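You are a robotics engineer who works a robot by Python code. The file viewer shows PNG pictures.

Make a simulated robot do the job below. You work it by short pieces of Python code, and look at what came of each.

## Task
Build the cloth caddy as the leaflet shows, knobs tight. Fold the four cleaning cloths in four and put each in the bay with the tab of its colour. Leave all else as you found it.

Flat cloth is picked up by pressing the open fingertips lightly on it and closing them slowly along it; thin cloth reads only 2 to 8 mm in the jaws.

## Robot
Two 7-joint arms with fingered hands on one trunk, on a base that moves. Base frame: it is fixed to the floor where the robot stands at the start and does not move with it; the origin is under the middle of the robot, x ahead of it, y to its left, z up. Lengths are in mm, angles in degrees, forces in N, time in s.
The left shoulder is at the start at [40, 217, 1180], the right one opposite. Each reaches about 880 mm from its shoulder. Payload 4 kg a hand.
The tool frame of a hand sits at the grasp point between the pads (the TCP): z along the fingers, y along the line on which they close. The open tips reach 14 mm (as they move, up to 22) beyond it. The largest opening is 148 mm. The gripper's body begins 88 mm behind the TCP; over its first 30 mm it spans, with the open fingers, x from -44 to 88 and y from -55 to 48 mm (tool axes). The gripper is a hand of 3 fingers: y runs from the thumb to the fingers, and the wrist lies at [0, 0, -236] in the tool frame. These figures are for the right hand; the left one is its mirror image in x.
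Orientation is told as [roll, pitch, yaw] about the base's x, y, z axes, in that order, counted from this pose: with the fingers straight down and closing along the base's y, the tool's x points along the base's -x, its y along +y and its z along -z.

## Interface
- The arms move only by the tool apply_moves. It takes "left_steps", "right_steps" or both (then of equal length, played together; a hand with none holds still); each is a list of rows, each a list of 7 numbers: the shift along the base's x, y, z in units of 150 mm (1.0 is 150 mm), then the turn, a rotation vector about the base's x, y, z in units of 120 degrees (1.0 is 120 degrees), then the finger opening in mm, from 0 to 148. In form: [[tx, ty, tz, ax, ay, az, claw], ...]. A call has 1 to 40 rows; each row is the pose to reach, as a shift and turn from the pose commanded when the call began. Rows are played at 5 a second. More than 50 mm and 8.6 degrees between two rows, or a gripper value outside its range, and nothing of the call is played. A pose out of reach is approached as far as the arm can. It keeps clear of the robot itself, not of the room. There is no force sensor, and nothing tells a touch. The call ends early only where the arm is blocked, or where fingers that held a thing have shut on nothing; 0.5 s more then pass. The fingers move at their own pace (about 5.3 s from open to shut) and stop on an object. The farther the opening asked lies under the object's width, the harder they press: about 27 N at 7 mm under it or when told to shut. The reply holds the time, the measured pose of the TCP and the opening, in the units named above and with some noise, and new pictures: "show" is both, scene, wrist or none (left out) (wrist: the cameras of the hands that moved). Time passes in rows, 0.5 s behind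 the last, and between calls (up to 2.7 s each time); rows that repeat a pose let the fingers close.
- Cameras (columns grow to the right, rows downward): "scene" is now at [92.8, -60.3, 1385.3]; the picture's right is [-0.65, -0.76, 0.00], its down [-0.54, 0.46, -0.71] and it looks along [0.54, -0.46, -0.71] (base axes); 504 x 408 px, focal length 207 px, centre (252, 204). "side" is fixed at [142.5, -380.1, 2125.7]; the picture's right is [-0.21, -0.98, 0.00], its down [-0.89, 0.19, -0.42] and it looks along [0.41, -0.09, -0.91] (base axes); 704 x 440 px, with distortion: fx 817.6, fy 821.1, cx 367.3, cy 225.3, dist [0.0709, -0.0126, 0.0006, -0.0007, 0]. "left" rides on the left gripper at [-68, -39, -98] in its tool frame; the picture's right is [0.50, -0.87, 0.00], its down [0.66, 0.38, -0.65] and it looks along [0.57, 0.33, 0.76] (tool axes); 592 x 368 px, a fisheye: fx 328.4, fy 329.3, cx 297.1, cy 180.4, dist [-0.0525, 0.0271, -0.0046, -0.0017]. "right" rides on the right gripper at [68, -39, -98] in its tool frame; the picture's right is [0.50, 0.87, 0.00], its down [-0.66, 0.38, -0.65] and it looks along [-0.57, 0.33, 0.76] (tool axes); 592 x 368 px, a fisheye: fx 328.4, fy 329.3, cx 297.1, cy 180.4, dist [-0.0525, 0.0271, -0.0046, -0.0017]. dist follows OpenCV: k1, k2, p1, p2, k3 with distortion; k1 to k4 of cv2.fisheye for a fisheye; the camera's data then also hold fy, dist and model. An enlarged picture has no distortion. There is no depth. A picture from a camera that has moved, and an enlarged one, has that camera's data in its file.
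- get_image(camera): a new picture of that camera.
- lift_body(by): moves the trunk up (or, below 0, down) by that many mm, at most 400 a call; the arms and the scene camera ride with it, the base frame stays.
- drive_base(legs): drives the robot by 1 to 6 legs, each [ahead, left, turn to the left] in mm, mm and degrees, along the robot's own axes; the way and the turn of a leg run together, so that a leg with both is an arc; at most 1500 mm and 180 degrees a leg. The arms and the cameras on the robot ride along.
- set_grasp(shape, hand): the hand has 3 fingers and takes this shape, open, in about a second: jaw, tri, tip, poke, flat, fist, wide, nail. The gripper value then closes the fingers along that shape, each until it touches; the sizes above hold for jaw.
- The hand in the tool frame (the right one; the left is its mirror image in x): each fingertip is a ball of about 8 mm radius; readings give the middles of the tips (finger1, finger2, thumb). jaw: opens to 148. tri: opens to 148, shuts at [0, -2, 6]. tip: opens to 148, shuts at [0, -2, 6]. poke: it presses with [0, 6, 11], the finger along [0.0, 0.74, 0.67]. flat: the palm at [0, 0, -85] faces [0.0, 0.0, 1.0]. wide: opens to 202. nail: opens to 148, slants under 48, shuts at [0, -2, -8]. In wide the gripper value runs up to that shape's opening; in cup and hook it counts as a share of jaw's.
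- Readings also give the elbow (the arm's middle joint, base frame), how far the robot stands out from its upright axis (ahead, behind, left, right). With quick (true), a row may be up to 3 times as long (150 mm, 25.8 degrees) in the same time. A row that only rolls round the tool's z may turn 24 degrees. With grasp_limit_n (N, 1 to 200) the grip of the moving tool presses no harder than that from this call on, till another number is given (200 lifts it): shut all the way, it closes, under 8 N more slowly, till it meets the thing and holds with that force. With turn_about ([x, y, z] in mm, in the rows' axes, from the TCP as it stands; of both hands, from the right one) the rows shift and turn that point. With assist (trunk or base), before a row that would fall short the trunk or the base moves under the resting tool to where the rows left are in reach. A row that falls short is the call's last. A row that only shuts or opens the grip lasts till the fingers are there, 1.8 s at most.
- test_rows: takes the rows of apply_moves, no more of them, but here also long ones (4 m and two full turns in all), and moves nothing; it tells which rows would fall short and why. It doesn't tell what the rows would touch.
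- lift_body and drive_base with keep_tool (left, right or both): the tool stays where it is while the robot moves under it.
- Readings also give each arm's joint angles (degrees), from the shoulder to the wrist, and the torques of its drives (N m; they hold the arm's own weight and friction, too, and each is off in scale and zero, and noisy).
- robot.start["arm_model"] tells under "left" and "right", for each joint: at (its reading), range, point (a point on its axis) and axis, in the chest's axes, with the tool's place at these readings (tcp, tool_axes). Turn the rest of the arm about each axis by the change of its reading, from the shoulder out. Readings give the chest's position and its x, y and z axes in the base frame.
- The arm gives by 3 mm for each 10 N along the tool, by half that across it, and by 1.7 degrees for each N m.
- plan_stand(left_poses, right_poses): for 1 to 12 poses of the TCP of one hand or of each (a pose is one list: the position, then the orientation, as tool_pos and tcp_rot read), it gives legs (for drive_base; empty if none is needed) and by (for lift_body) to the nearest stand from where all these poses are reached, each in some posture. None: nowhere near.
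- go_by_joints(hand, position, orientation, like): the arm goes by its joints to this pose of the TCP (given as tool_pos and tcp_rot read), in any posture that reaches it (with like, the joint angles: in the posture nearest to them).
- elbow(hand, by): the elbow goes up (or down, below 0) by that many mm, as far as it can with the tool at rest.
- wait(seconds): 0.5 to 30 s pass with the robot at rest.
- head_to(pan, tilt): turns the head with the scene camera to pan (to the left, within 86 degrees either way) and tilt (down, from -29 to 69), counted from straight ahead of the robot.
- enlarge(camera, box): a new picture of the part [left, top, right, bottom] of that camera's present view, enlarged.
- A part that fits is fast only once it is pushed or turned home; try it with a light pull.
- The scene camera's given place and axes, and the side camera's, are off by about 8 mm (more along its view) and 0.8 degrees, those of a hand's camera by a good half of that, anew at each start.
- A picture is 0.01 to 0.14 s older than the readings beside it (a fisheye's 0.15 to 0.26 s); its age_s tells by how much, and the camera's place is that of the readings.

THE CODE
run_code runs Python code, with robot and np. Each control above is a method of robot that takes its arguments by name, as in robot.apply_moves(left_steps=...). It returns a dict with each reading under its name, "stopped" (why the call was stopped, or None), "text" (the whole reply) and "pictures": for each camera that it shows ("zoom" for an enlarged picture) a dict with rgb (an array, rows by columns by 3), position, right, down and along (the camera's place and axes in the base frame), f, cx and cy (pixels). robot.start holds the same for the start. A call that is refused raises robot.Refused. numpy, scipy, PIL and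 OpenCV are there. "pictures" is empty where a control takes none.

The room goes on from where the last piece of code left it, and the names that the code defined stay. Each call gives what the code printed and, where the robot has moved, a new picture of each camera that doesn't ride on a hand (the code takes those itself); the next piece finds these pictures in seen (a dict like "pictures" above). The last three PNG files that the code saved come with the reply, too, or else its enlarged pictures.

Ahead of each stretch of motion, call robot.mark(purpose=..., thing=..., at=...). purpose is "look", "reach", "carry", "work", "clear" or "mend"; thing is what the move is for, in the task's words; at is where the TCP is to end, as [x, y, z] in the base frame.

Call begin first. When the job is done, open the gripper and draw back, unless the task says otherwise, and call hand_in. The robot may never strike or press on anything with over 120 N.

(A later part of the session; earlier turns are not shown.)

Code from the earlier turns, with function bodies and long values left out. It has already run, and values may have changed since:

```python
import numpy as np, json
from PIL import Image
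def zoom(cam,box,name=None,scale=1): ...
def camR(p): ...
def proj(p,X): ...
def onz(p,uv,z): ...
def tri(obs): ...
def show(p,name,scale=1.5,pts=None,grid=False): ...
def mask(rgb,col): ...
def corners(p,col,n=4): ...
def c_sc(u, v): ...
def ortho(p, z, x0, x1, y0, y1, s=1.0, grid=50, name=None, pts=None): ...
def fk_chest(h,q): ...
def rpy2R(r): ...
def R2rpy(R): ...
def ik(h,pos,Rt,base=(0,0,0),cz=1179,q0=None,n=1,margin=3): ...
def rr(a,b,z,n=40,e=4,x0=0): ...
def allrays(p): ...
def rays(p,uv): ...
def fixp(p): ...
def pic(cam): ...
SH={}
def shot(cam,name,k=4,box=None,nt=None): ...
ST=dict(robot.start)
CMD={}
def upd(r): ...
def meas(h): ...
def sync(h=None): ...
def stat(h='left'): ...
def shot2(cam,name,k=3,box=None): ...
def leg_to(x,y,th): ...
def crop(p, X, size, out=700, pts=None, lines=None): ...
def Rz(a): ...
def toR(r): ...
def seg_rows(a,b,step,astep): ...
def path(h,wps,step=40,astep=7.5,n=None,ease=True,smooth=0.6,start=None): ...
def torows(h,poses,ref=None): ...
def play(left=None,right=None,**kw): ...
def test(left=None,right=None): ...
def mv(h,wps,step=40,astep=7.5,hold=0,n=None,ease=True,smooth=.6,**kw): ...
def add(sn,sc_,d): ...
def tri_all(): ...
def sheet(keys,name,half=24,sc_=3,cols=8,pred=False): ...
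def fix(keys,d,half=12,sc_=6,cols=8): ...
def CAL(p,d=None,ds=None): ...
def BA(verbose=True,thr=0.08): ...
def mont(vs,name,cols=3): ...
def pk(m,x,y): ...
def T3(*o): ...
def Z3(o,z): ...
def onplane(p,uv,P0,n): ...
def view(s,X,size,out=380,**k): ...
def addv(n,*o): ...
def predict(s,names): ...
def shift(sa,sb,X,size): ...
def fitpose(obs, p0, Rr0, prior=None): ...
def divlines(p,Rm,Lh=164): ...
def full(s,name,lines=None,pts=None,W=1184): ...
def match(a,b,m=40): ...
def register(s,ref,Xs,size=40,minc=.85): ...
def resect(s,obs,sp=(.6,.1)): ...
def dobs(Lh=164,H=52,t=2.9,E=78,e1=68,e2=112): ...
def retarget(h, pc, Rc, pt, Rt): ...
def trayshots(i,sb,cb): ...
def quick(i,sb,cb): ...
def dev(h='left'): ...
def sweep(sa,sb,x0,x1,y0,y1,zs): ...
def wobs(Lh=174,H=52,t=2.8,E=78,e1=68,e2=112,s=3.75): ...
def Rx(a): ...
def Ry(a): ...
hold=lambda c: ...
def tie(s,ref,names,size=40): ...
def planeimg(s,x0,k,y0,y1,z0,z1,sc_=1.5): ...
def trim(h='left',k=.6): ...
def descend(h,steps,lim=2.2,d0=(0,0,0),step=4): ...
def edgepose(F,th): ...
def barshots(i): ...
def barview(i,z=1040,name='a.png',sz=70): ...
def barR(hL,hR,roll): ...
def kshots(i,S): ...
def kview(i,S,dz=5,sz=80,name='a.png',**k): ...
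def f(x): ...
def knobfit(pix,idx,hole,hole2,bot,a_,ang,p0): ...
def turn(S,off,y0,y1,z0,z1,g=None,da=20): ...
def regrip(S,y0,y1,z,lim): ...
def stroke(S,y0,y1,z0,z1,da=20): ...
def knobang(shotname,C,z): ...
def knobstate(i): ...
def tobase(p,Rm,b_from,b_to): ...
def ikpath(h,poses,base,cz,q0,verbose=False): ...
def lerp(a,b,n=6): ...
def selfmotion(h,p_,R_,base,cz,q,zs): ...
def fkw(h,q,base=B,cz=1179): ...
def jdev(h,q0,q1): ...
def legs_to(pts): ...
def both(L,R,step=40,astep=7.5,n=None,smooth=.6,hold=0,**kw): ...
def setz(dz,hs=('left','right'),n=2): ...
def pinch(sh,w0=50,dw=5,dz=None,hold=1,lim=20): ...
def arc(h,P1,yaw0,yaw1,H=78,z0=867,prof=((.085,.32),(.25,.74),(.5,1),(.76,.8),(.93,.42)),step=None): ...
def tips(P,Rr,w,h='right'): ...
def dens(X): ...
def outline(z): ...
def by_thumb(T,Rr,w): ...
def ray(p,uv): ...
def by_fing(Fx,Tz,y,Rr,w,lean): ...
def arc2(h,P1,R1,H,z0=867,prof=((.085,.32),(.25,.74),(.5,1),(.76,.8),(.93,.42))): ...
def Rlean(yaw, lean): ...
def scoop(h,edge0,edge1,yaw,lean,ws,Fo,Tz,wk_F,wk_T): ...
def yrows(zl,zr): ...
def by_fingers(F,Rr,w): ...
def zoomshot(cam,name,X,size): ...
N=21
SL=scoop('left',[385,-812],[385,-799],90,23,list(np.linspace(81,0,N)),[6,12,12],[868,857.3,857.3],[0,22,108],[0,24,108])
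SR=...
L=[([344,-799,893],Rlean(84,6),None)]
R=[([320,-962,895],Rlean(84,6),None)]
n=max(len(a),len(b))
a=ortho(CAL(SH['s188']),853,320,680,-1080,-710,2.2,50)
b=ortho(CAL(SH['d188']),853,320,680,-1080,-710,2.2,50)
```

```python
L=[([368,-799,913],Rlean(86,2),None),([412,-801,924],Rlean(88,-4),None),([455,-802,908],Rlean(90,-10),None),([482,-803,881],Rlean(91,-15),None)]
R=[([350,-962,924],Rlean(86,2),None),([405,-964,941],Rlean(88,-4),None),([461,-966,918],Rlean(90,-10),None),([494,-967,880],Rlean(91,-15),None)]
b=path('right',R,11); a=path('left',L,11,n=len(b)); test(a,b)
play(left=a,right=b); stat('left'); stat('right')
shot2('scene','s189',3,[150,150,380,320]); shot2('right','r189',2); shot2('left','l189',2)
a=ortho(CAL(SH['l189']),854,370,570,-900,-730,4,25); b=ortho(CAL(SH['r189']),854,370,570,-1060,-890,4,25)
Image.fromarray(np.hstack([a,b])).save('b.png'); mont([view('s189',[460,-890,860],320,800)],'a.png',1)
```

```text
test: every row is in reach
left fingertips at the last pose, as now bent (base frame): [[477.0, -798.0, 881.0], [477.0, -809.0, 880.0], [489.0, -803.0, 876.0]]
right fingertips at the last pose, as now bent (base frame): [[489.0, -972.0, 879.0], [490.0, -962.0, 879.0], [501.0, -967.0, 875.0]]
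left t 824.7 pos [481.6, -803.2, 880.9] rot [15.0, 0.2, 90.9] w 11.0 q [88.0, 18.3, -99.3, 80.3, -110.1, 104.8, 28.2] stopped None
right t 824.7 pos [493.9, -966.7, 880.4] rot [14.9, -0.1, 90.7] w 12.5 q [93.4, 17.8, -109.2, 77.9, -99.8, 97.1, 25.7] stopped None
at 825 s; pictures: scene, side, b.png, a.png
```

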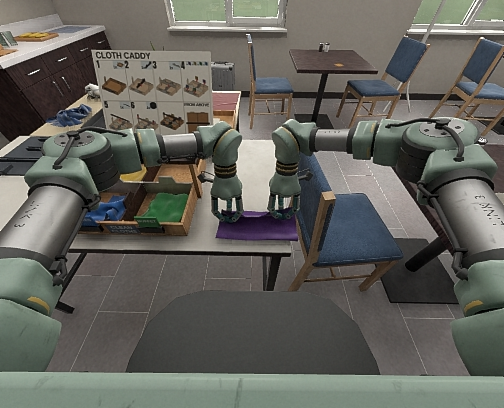

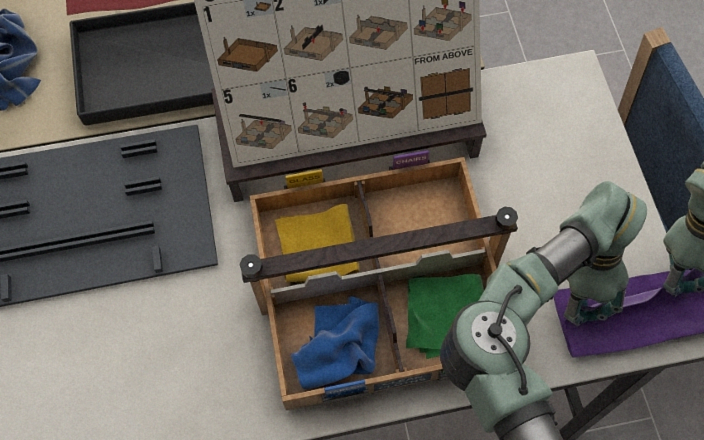

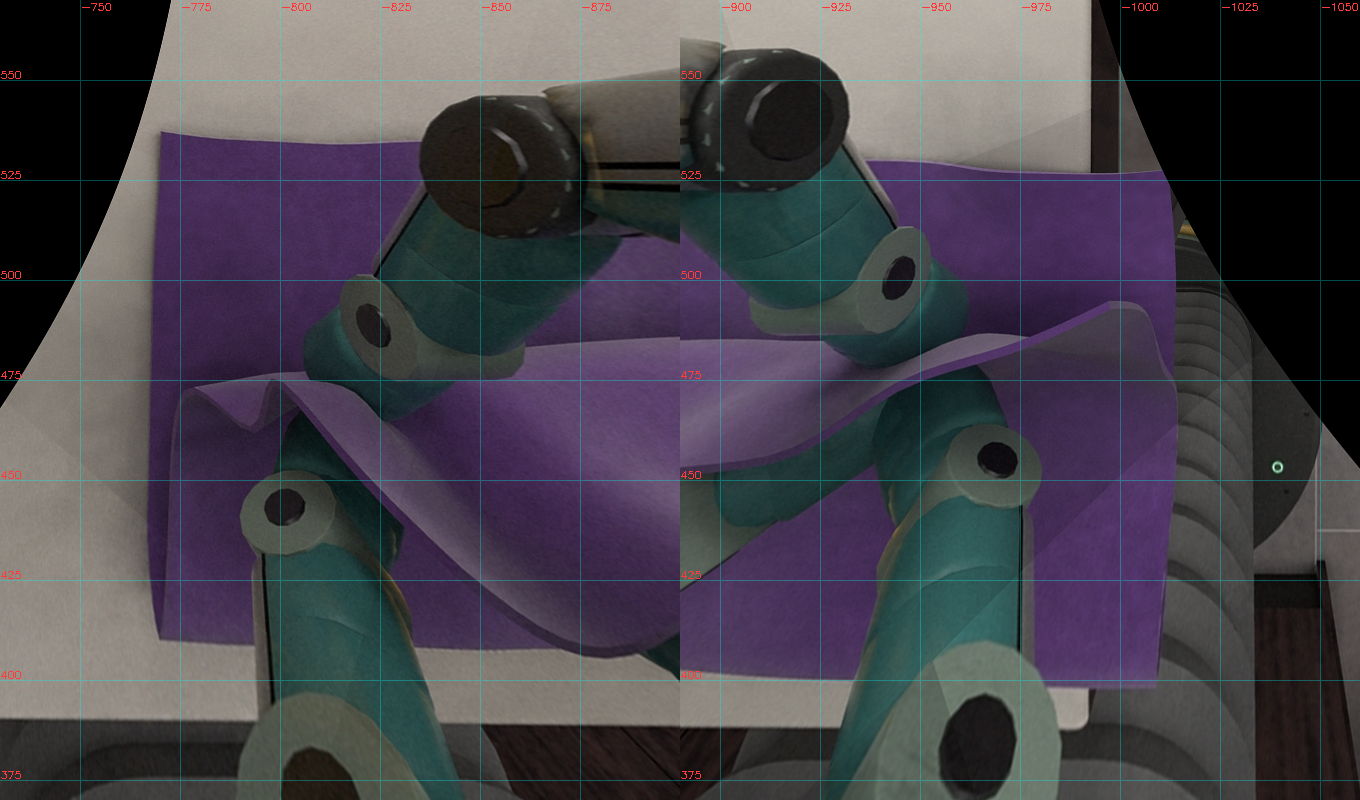

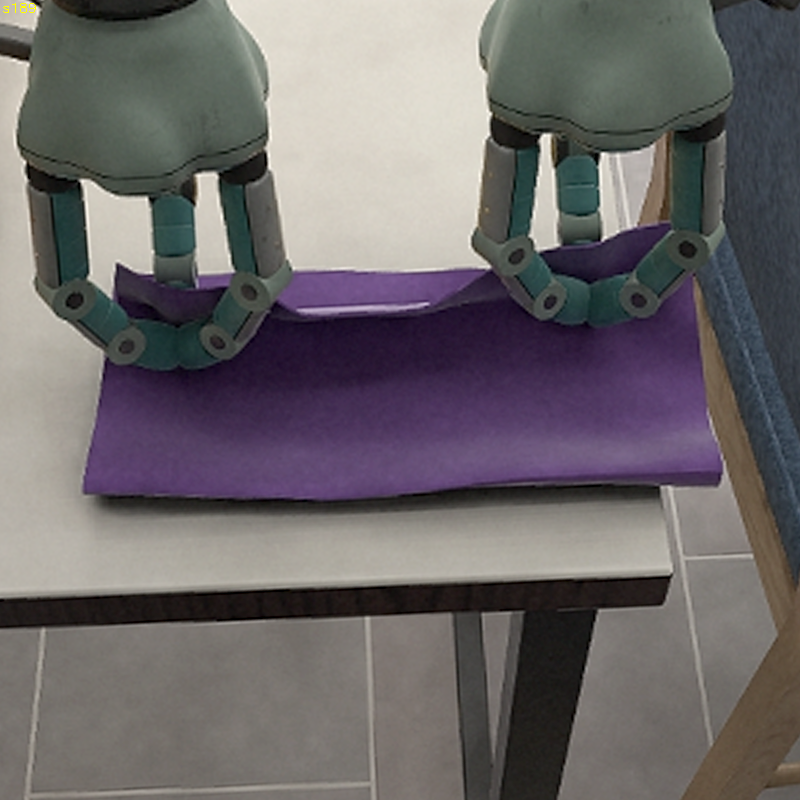

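```python
both([([498,-804,880],Rlean(89,-6),32),([524,-806,879],Rlean(86,6),66)],[([507,-968,880],Rlean(90,-6),32),([527,-969,879],Rlean(90,6),66)],n=13)
both([([522,-808,905],None,70),([470,-790,960],Rlean(100,0),70)],[([527,-972,905],None,70),([478,-1003,935],Rlean(125,8),90)],step=16)
shot2('scene','s190',3,[150,150,380,320]); shot2('side','d190',3); shot2('right','r190',2)
a=ortho(CAL(SH['s190']),854,360,560,-1060,-730,2.6,25); b=ortho(CAL(SH['r190']),854,360,560,-1060,-730,2.6,25)
Image.fromarray(np.hstack([a,b])).save('b.png'); mont([view('s190',[460,-890,860],320,800),view('r190',[460,-980,855],220,800)],'a.png',2)
```

```text
left t 827.8 pos [523.7, -805.6, 879.1] rot [-6.2, -0.1, 86.1] w 65.2 q [88.7, 21.5, -99.5, 92.6, -125.6, 92.9, 40.7] stopped None
right t 827.8 pos [526.8, -969.4, 879.5] rot [-6.2, -0.1, 90.1] w 65.2 q [94.8, 22.7, -108.9, 93.6, -117.1, 83.7, 47.7] stopped None
left t 830.0 pos [469.4, -790.5, 960.2] rot [0.0, -0.2, 100.0] w 69.2 q [96.3, 25.7, -94.9, 101.9, -118.3, 105.1, 52.4] stopped None
right t 830.0 pos [477.5, -1003.2, 935.5] rot [-8.2, 0.0, 124.8] w 89.2 q [104.0, 33.4, -110.7, 110.3, -111.8, 80.1, 18.5] stopped None
at 830 s; pictures: scene, side, b.png, a.png
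```

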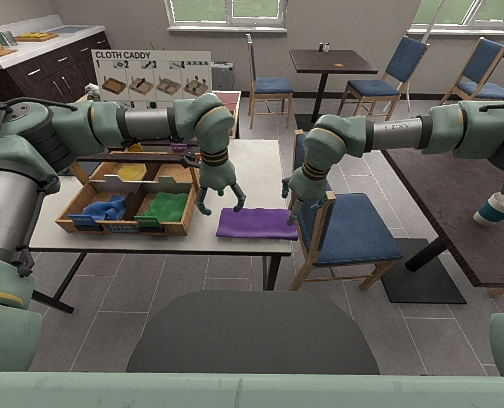

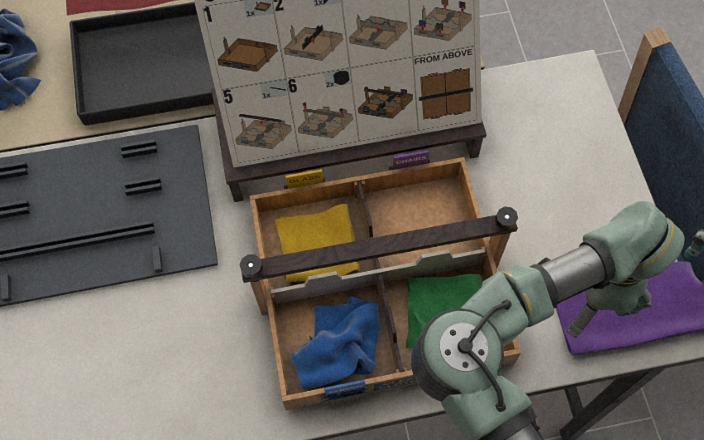

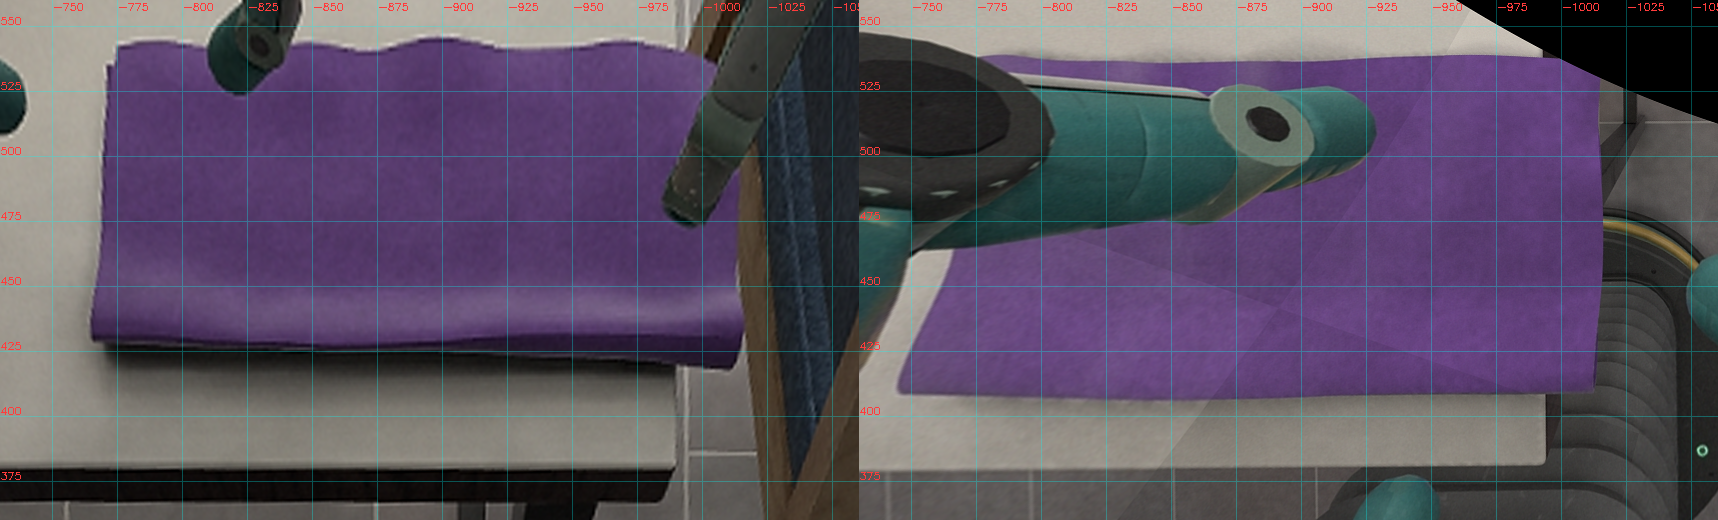

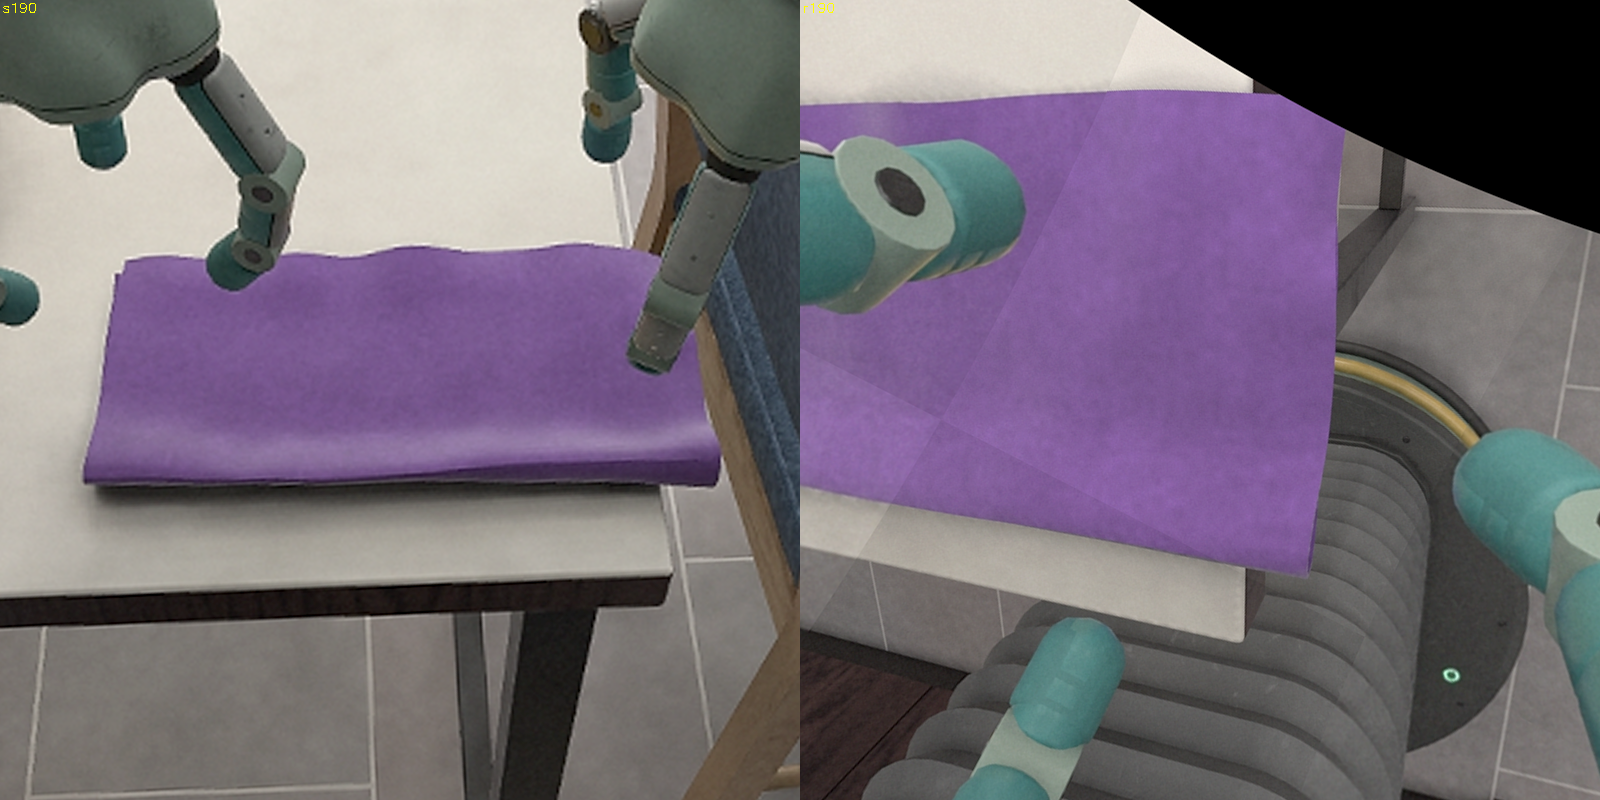

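```python
mont([view('s170',[545,-1112,905],120,600),view('s178',[545,-1112,905],120,600),view('s181',[545,-1112,905],120,600),view('s176',[545,-1112,905],120,600),view('s186' if 's186' in SH else 's187',[545,-1112,905],120,600),view('s166',[545,-1112,905],120,600)],'a.png',3)
```

```text
at 830 s; pictures: a.png
```

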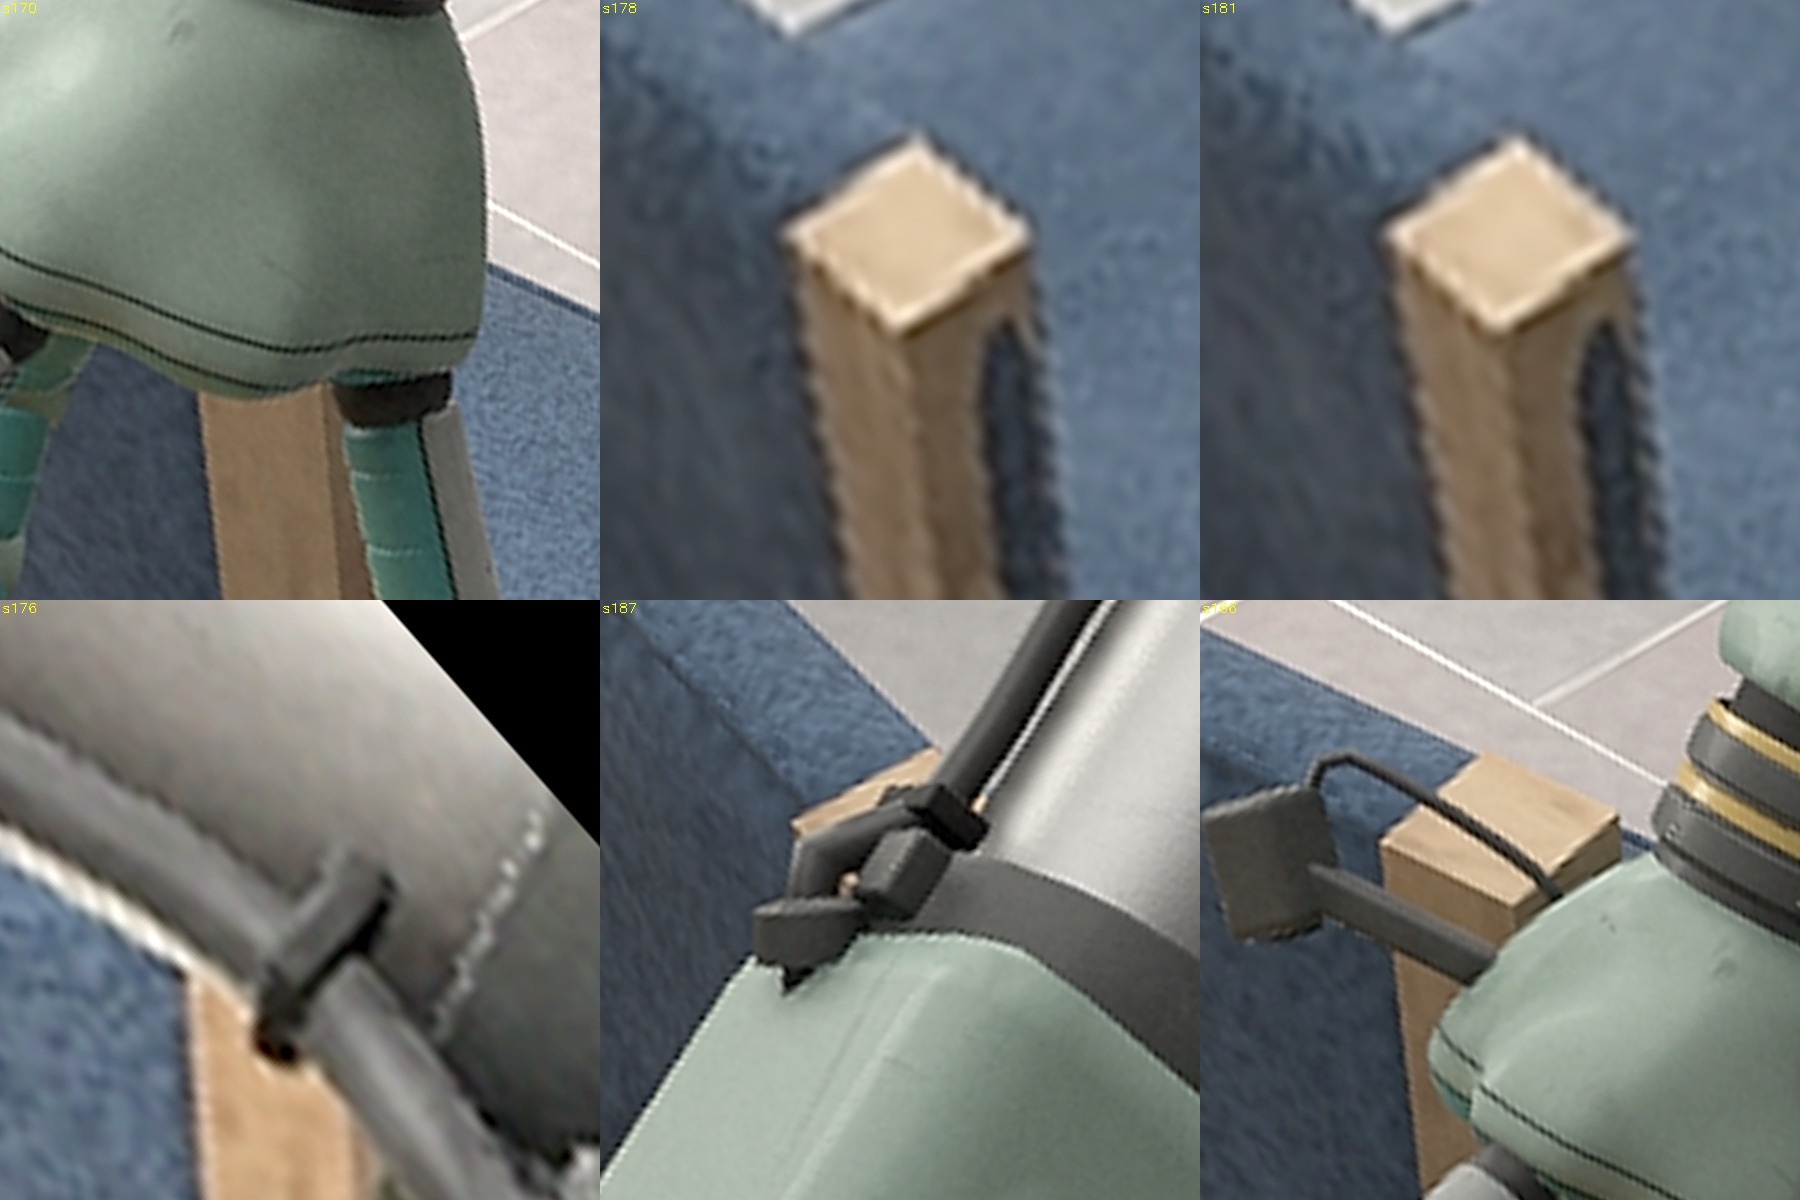

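```python
print(T3(('a',897,335),('a',1515,905)),T3(('a',785,236),('a',1382,842)),T3(('a',1030,236),('a',1617,817)),T3(('a',920,135),('a',1482,752)))
```

```text
(array([  527.73, -1099.14,   919.57]), [0.1, 0.1]) (array([  562.18, -1096.32,   918.42]), [0.1, 0.1]) (array([  535.47, -1136.41,   917.47]), [0.5, 0.5]) (array([  573.03, -1135.99,   914.87]), [0.8, 0.8])
at 830 s; pictures: none, as the robot has not moved
```

```python
ws=list(np.arange(76,3,-4.5))+[0.]
SR=scoop('right',[472,-993],[471,-993],180,31,ws,[6.5,12.5,14,36],[870,860.5,858.2],[0,22,42,76],[0,24,45])
R=[(SR[0][0]+[0,0,60],SR[0][1],76),(SR[0][0]+[0,0,8],None,None,12),(SR[0][0],None,None,4)]
L=[([420,-720,1000],Rlean(95,0),70),([350,-570,1035],Rlean(75,0),60)]
b=path('right',R,16,6); a=path('left',L,25,n=len(b)); test(a,b); test(None,b+SR)
robot.mark(purpose='reach',thing='purple cloth: the right end of the strip',at=[float(v) for v in SR[0][0].round()])
play(left=a,right=b); stat('left'); stat('right'); d=dev('right')
if abs(d[0])<1.5 and abs(d[1])<2 and d[2]<2.5:
    robot.mark(purpose='work',thing='purple cloth: pinch the end of the strip',at=[float(v) for v in SR[-1][0].round()])
    play(right=SR[1:],grasp_limit_n=20); stat('right'); dev('right'); print(ST['right_fingertips'])
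shot2('scene','s191',3,[150,150,380,320]); shot2('right','r191',2); shot2('side','d191',3)
full('r191','c.png',W=900); mont([view('s191',[470,-960,860],260,700)],'a.png',1); ortho(CAL(SH['d191']),854,360,560,-1060,-730,2.6,25,'b.png');
```

```text
test: every row is in reach
left fingertips at the last pose, as now bent (base frame): [[339.0, -529.0, 1029.0], [320.0, -600.0, 1029.0], [391.0, -581.0, 1030.0]]
right fingertips at the last pose, as now bent (base frame): [[516.0, -1032.0, 822.0], [426.0, -1032.0, 822.0], [471.0, -964.0, 862.0]]
test: every row is in reach
right fingertips at the last pose, as now bent (base frame): [[515.0, -1019.0, 853.0], [425.0, -1019.0, 853.0], [470.0, -951.0, 894.0]]
left t 834.3 pos [349.5, -569.7, 1035.4] rot [-0.1, 0.0, 74.8] w 61.8 q [114.1, 65.9, -99.4, 128.0, -112.9, 115.1, 8.2] stopped None
right t 834.3 pos [471.7, -1011.8, 840.3] rot [-30.9, -0.2, 179.9] w 77.2 q [83.7, 45.9, -105.9, 100.8, -90.4, 54.1, -59.1] stopped None
dev [-0.3  0.6  0.6] [-0.1  0.2 -0.1] tq [18.61, 0.02, 8.35, 0.76, 0.06, -0.21, 0.22]
right t 838.2 pos [470.7, -999.1, 871.2] rot [-30.9, -0.2, 179.9] w 16.8 q [87.0, 45.4, -104.9, 103.3, -90.9, 56.5, -55.7] stopped None
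dev [-0.3  0.1  0.2] [-0.1  0.2 -0.1] tq [19.9, 0.08, 8.58, 0.54, 0.08, -0.26, 0.21]
[[5.0, 3.5, 1.0], [-5.4, 4.1, 1.0], [0.1, -10.9, 3.0]]
at 838 s; pictures: scene, side, c.png, a.png, b.png
```

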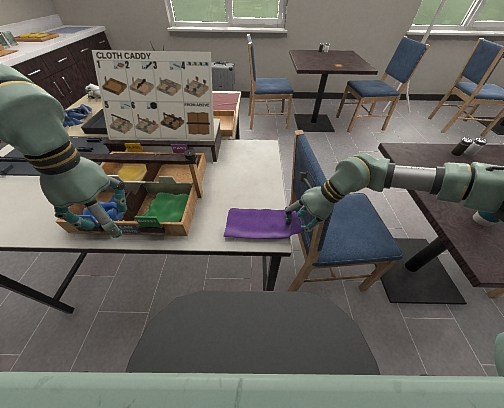

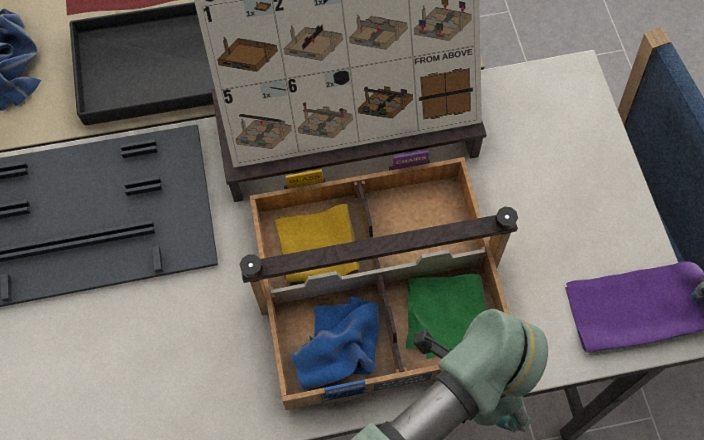

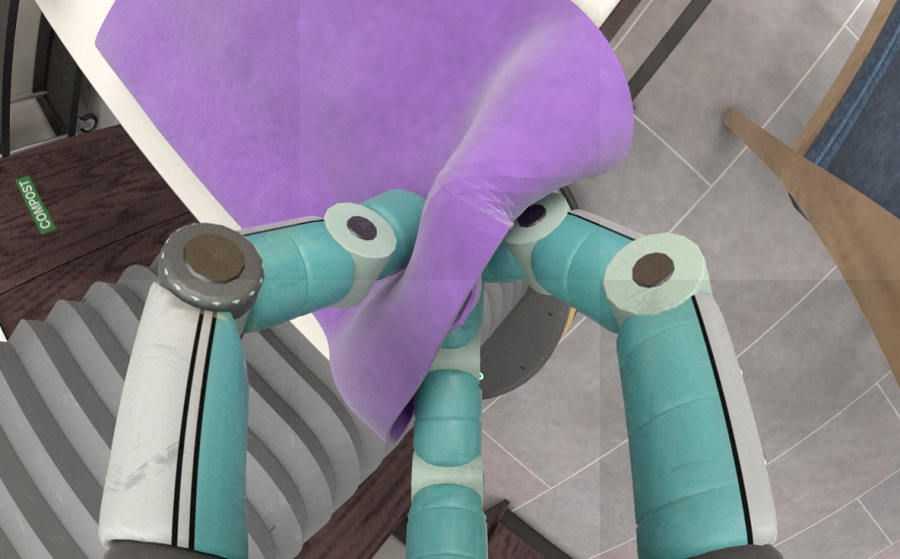

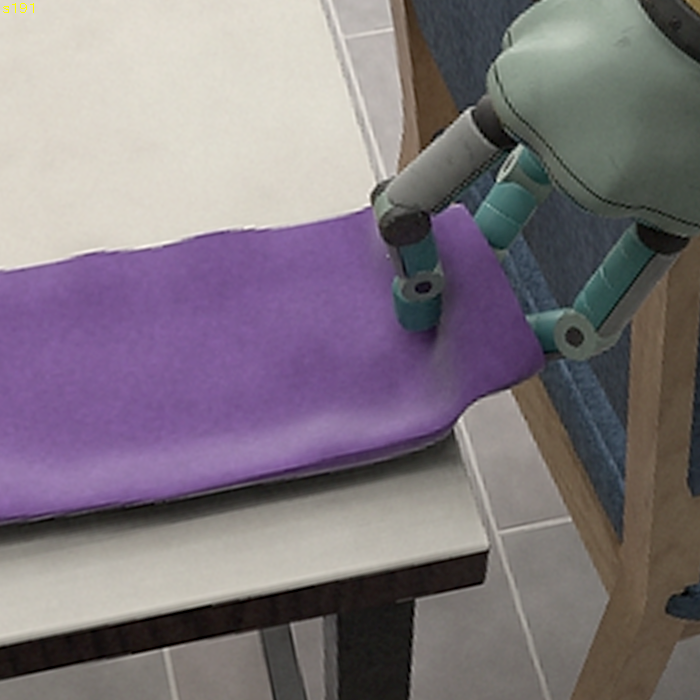

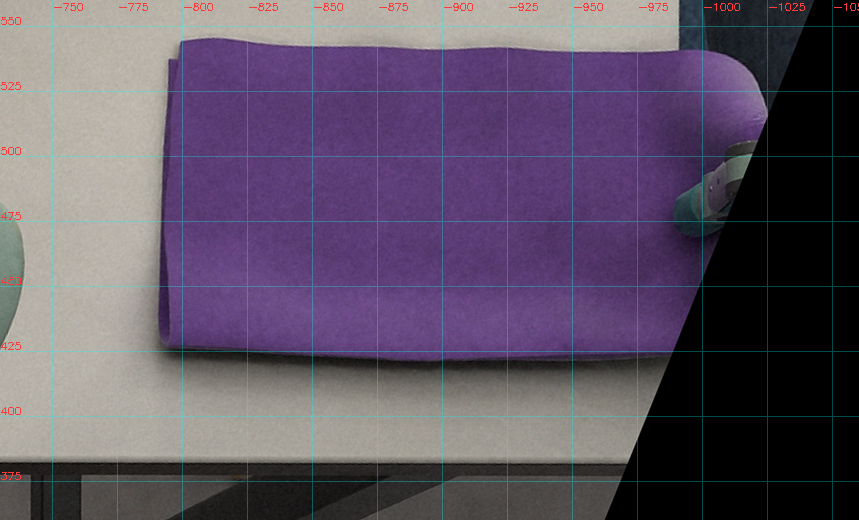

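```python
robot.mark(purpose='work',thing='purple cloth: second fold',at=[472,-930,886])
w=[([468,-1030,894],Rlean(179,28),None),([464,-1067,918],Rlean(178,24),None)]
test(None,path('right',w,9)); mv('right',w,step=9); dev('right')
shot2('scene','s192',3,[150,150,380,320]); shot2('right','r192',2); shot2('side','d192',3)
full('r192','c.png',W=900); mont([view('s192',[470,-1000,880],280,700)],'a.png',1); ortho(CAL(SH['d192']),854,360,560,-1060,-730,2.6,25,'b.png');
```

```text
test: every row is in reach
right fingertips at the last pose, as now bent (base frame): [[468.0, -1070.0, 916.0], [457.0, -1070.0, 916.0], [464.0, -1056.0, 920.0]]
right t 841.3 pos [463.5, -1066.8, 918.1] rot [-24.2, -0.2, 177.9] w 16.5 q [96.3, 52.4, -107.1, 107.2, -93.0, 67.7, -58.0] stopped None
dev [-0.5  0.2  0.1] [ 0.2  0.2 -0.1] tq [18.76, -0.88, 8.9, -0.91, 0.15, -0.14, 0.21]
at 841 s; pictures: scene, side, c.png, a.png, b.png
```

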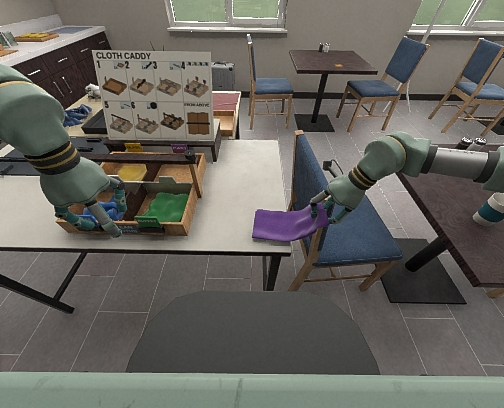

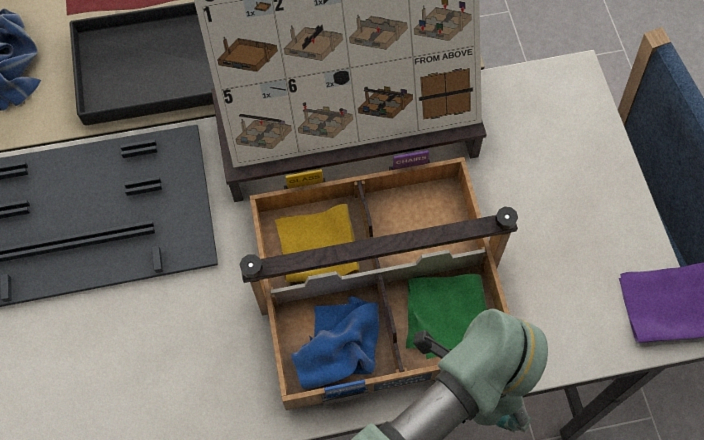

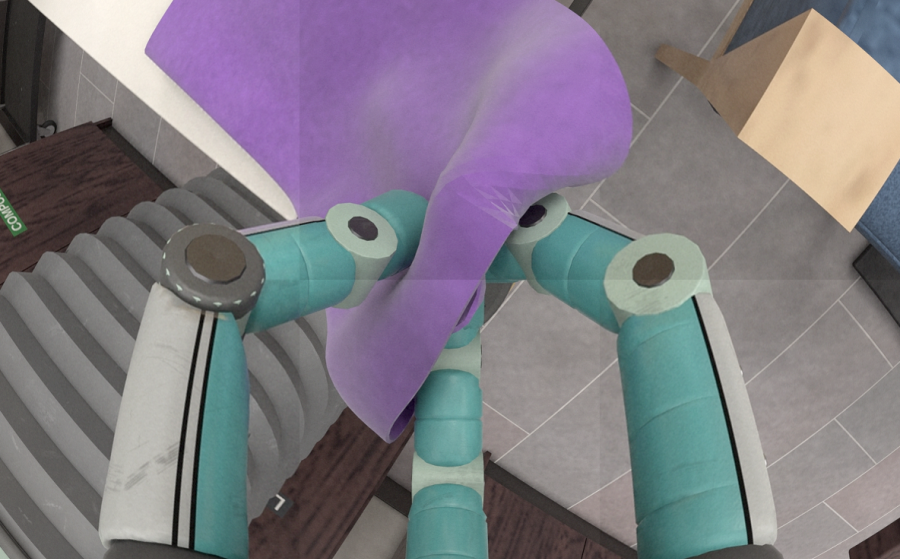

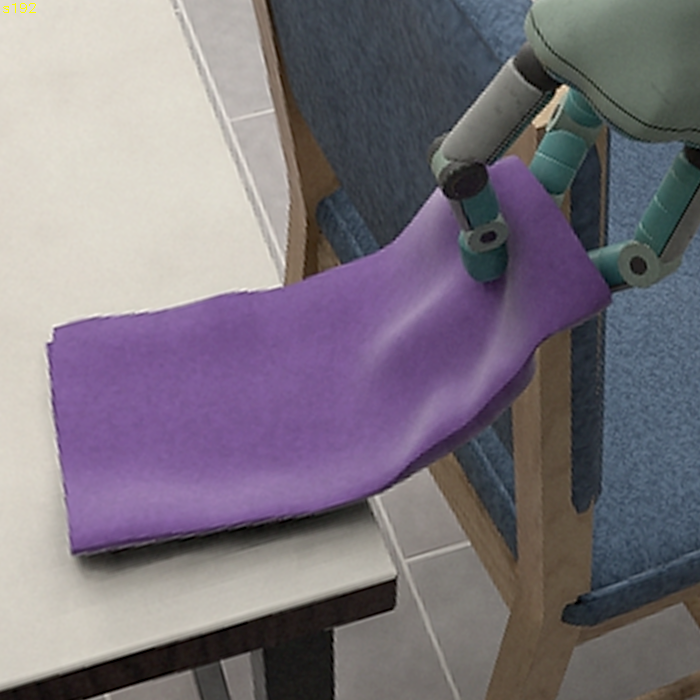

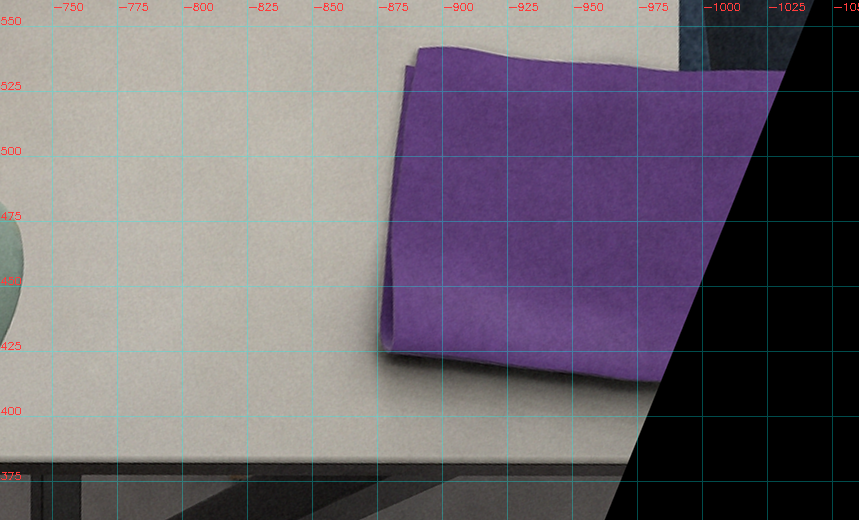

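```python
w=[([463,-1040,932],Rlean(177,16),None),([464,-1004,937],Rlean(176,2),None),([467,-962,918],Rlean(175,-14),None),([470,-930,887],Rlean(174,-27),None)]
test(None,path('right',w,11,5)); mv('right',w,step=11,astep=5); dev('right')
shot2('scene','s193',4,[190,170,340,290]); shot2('right','r193',2); shot2('side','d193',3)
full('r193','c.png',W=900); mont([view('s193',[470,-940,870],220,700),view('d193',[470,-940,870],220,700)],'a.png',2)
```

```text
test: every row is in reach
right fingertips at the last pose, as now bent (base frame): [[474.0, -934.0, 888.0], [463.0, -934.0, 889.0], [470.0, -922.0, 880.0]]
right t 845.6 pos [469.5, -928.8, 887.3] rot [26.8, 0.0, 174.2] w 13.8 q [102.9, -3.4, -126.1, 81.7, -103.9, 100.1, -38.7] stopped None
dev [-0.5  1.2  0.3] [ 0.2 -0.   0.2] tq [21.57, 1.67, 6.22, -1.9, -0.28, 0.13, 0.27]
at 846 s; pictures: scene, side, c.png, a.png
```

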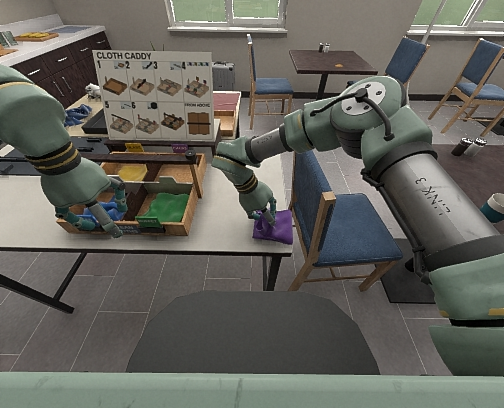

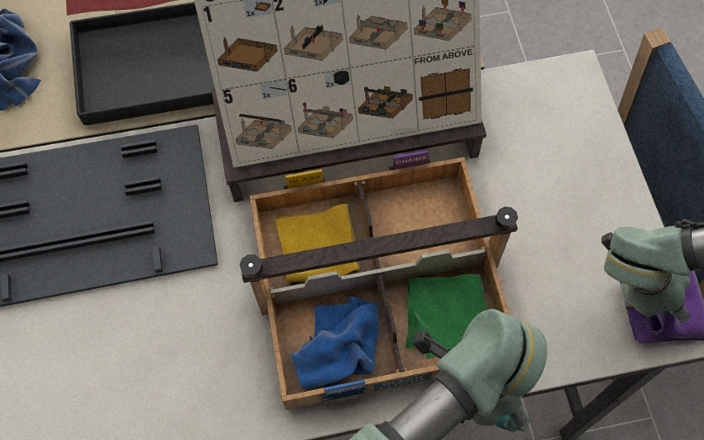

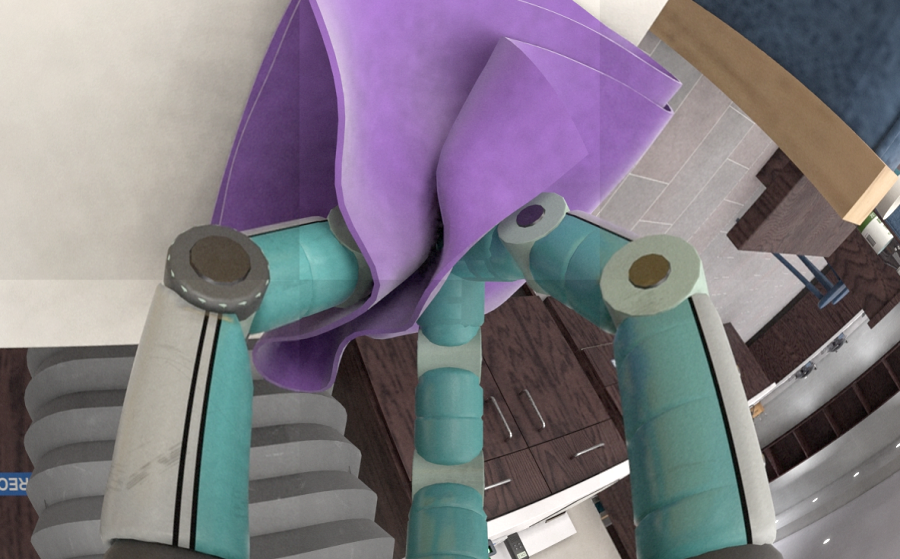

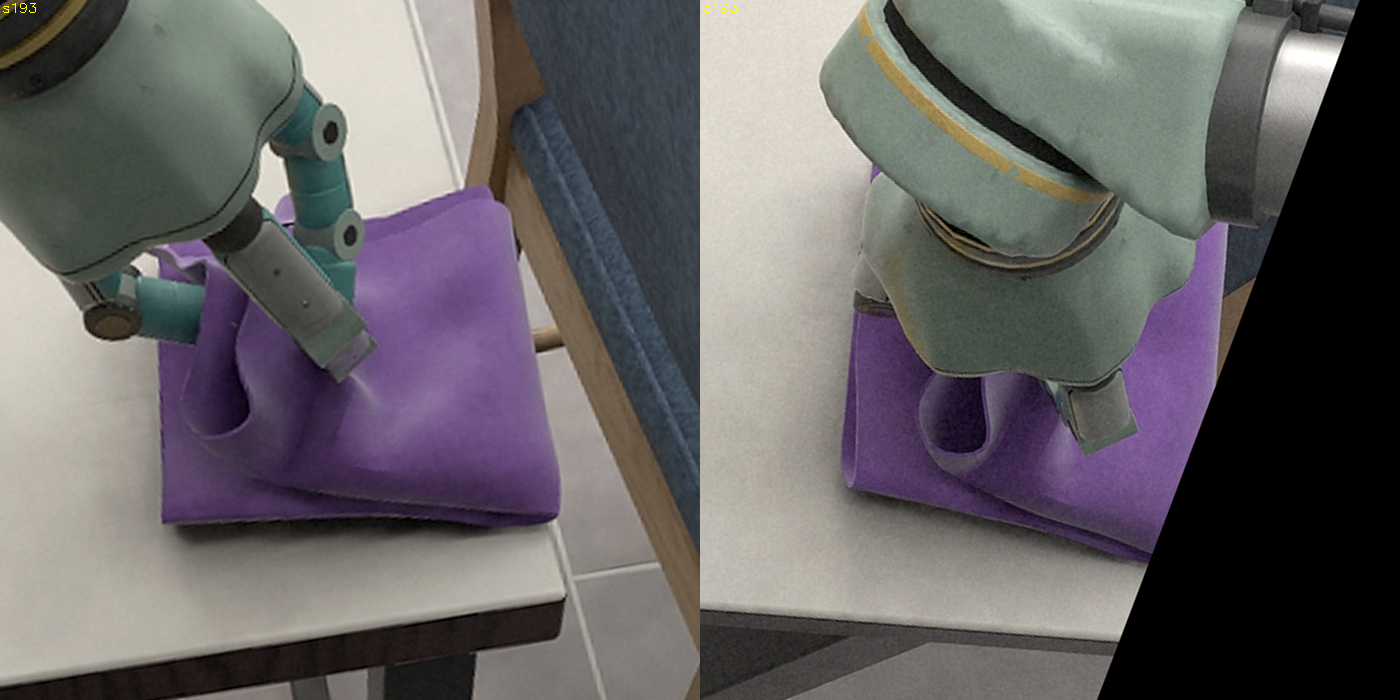

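```python
q=shot2('scene','s194',3,[150,150,380,320])
q=shot2('right','r194',2)
im=ortho(CAL(SH['s194']),856,360,620,-1060,-820,3,50,'b.png')
```

```text
at 846 s; pictures: b.png
```

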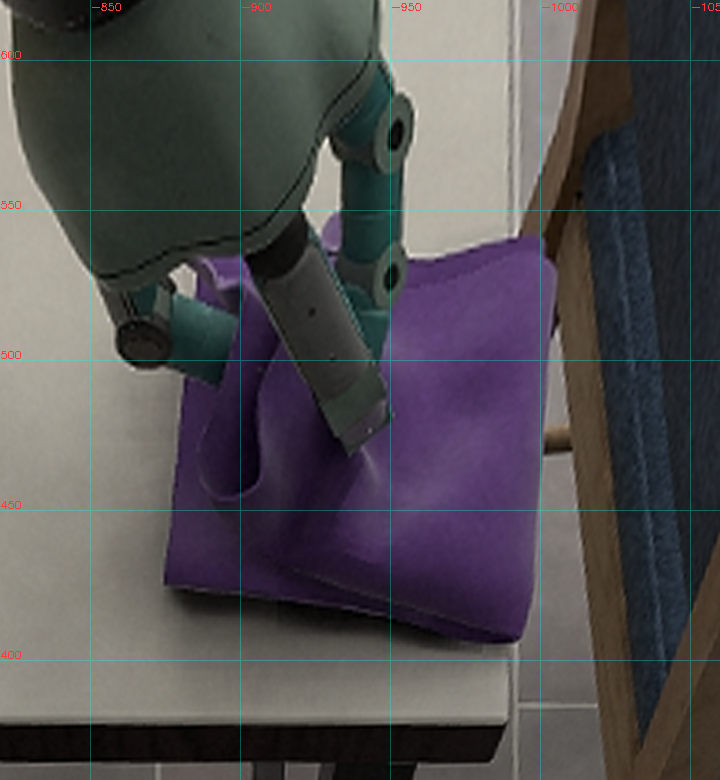

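```python
full('r194','a.png')
print(tips(CMD['right'][0],CMD['right'][1],14).round(1))
q=shot2('side','d194',3,[450,200,704,440])
full('d194','c.png',W=1400)
```

```text
[[ 481.9 -940.7  885.1]
 [ 456.1 -938.   885.1]
 [ 471.1 -919.4  874.8]]
at 846 s; pictures: a.png, c.png
```

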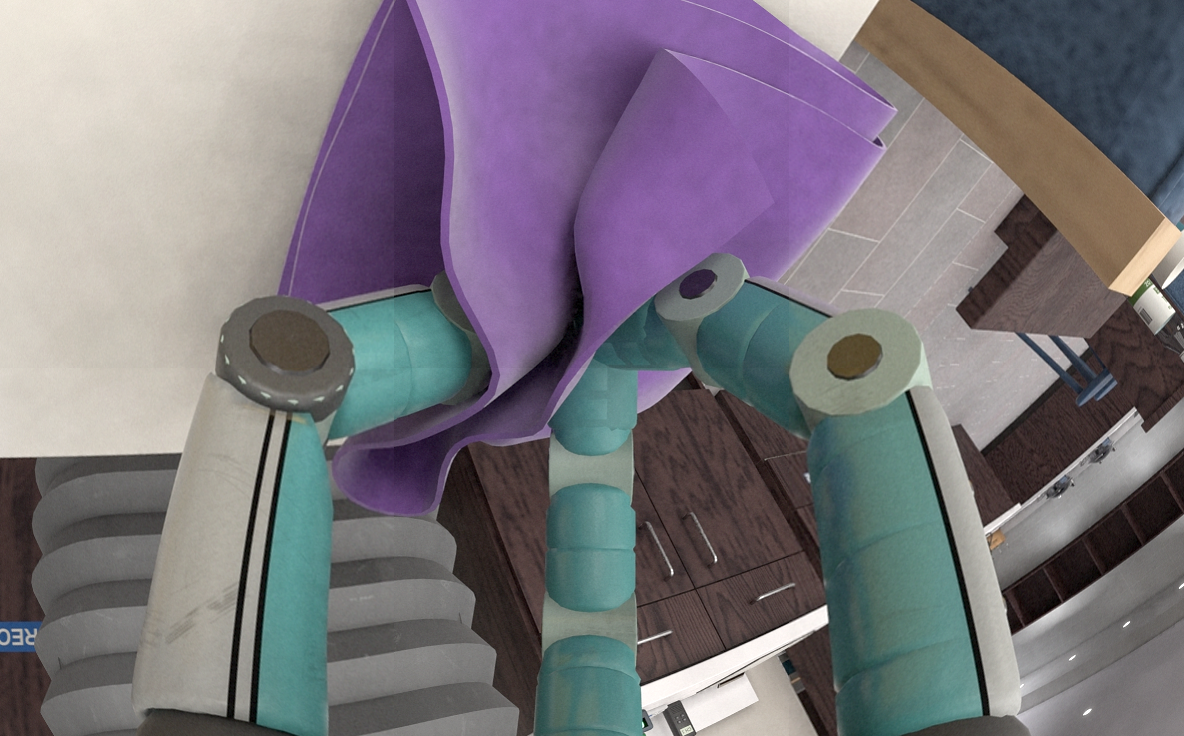

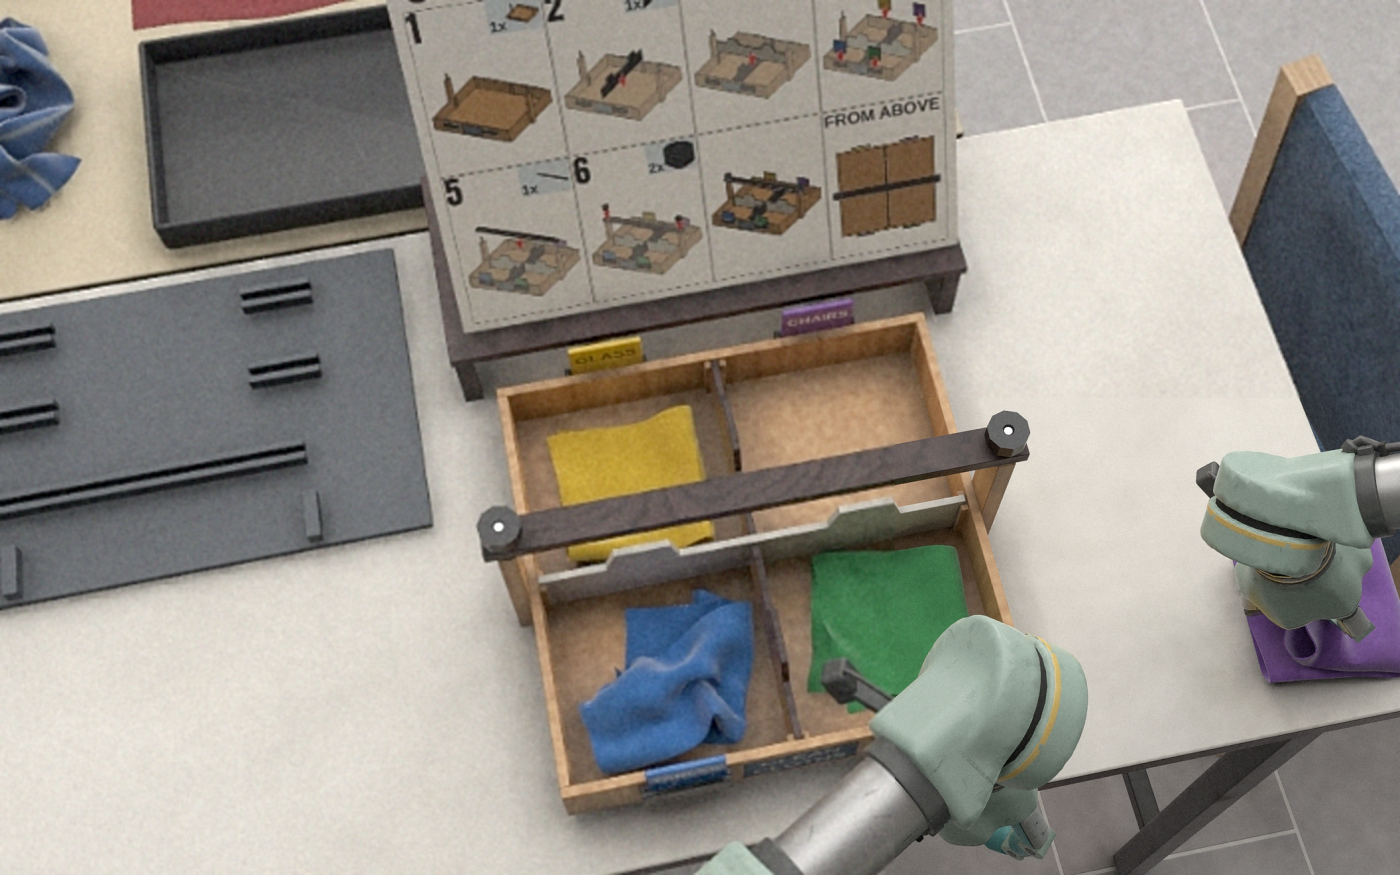

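```python
robot.mark(purpose='work',thing='purple cloth: lay the second fold down',at=[482,-868,885])
W=[([471,-930,880],-10,36),([478,-907,874],5,62),([481,-888,873.5],12,70)]
wps=[(by_fingers(F,Rlean(174,l),w),Rlean(174,l),w) for F,l,w in W]
for p,Rr,w in wps: print(p.round(1),tips(p,Rr,w).round(0).tolist())
CMD['right'][2]=12.
mv('right',wps,n=16)
robot.mark(purpose='clear',thing='purple cloth',at=[470,-965,935])
mv('right',[([483,-862,915],Rlean(174,16),68),([470,-965,935],Rlean(174,28),64)],step=30)
q=shot2('scene','s195',3,[150,150,380,320])
q=shot2('right','r195',2)
im=ortho(CAL(SH['s195']),858,360,620,-1060,-820,3,50,'b.png'); full('r195','a.png')
```

```text
[ 472.4 -916.2  883.7] [[493.0, -932.0, 880.0], [449.0, -928.0, 880.0], [475.0, -892.0, 873.0]]
[ 480.  -888.2  881.7] [[512.0, -911.0, 874.0], [444.0, -903.0, 874.0], [484.0, -849.0, 879.0]]
[ 483.1 -868.3  883.8] [[518.0, -892.0, 874.0], [444.0, -884.0, 874.0], [488.0, -825.0, 887.0]]
right t 849.3 pos [482.6, -868.6, 883.9] rot [-11.8, 0.1, 174.1] w 68.8 q [94.0, 16.8, -107.5, 95.0, -106.4, 72.4, -27.1] stopped None
right t 851.2 pos [469.4, -965.6, 935.6] rot [-27.9, 0.2, 174.1] w 64.5 q [92.4, 42.2, -99.7, 109.4, -99.5, 64.5, -37.8] stopped None
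at 851 s; pictures: scene, side, b.png, a.png
```

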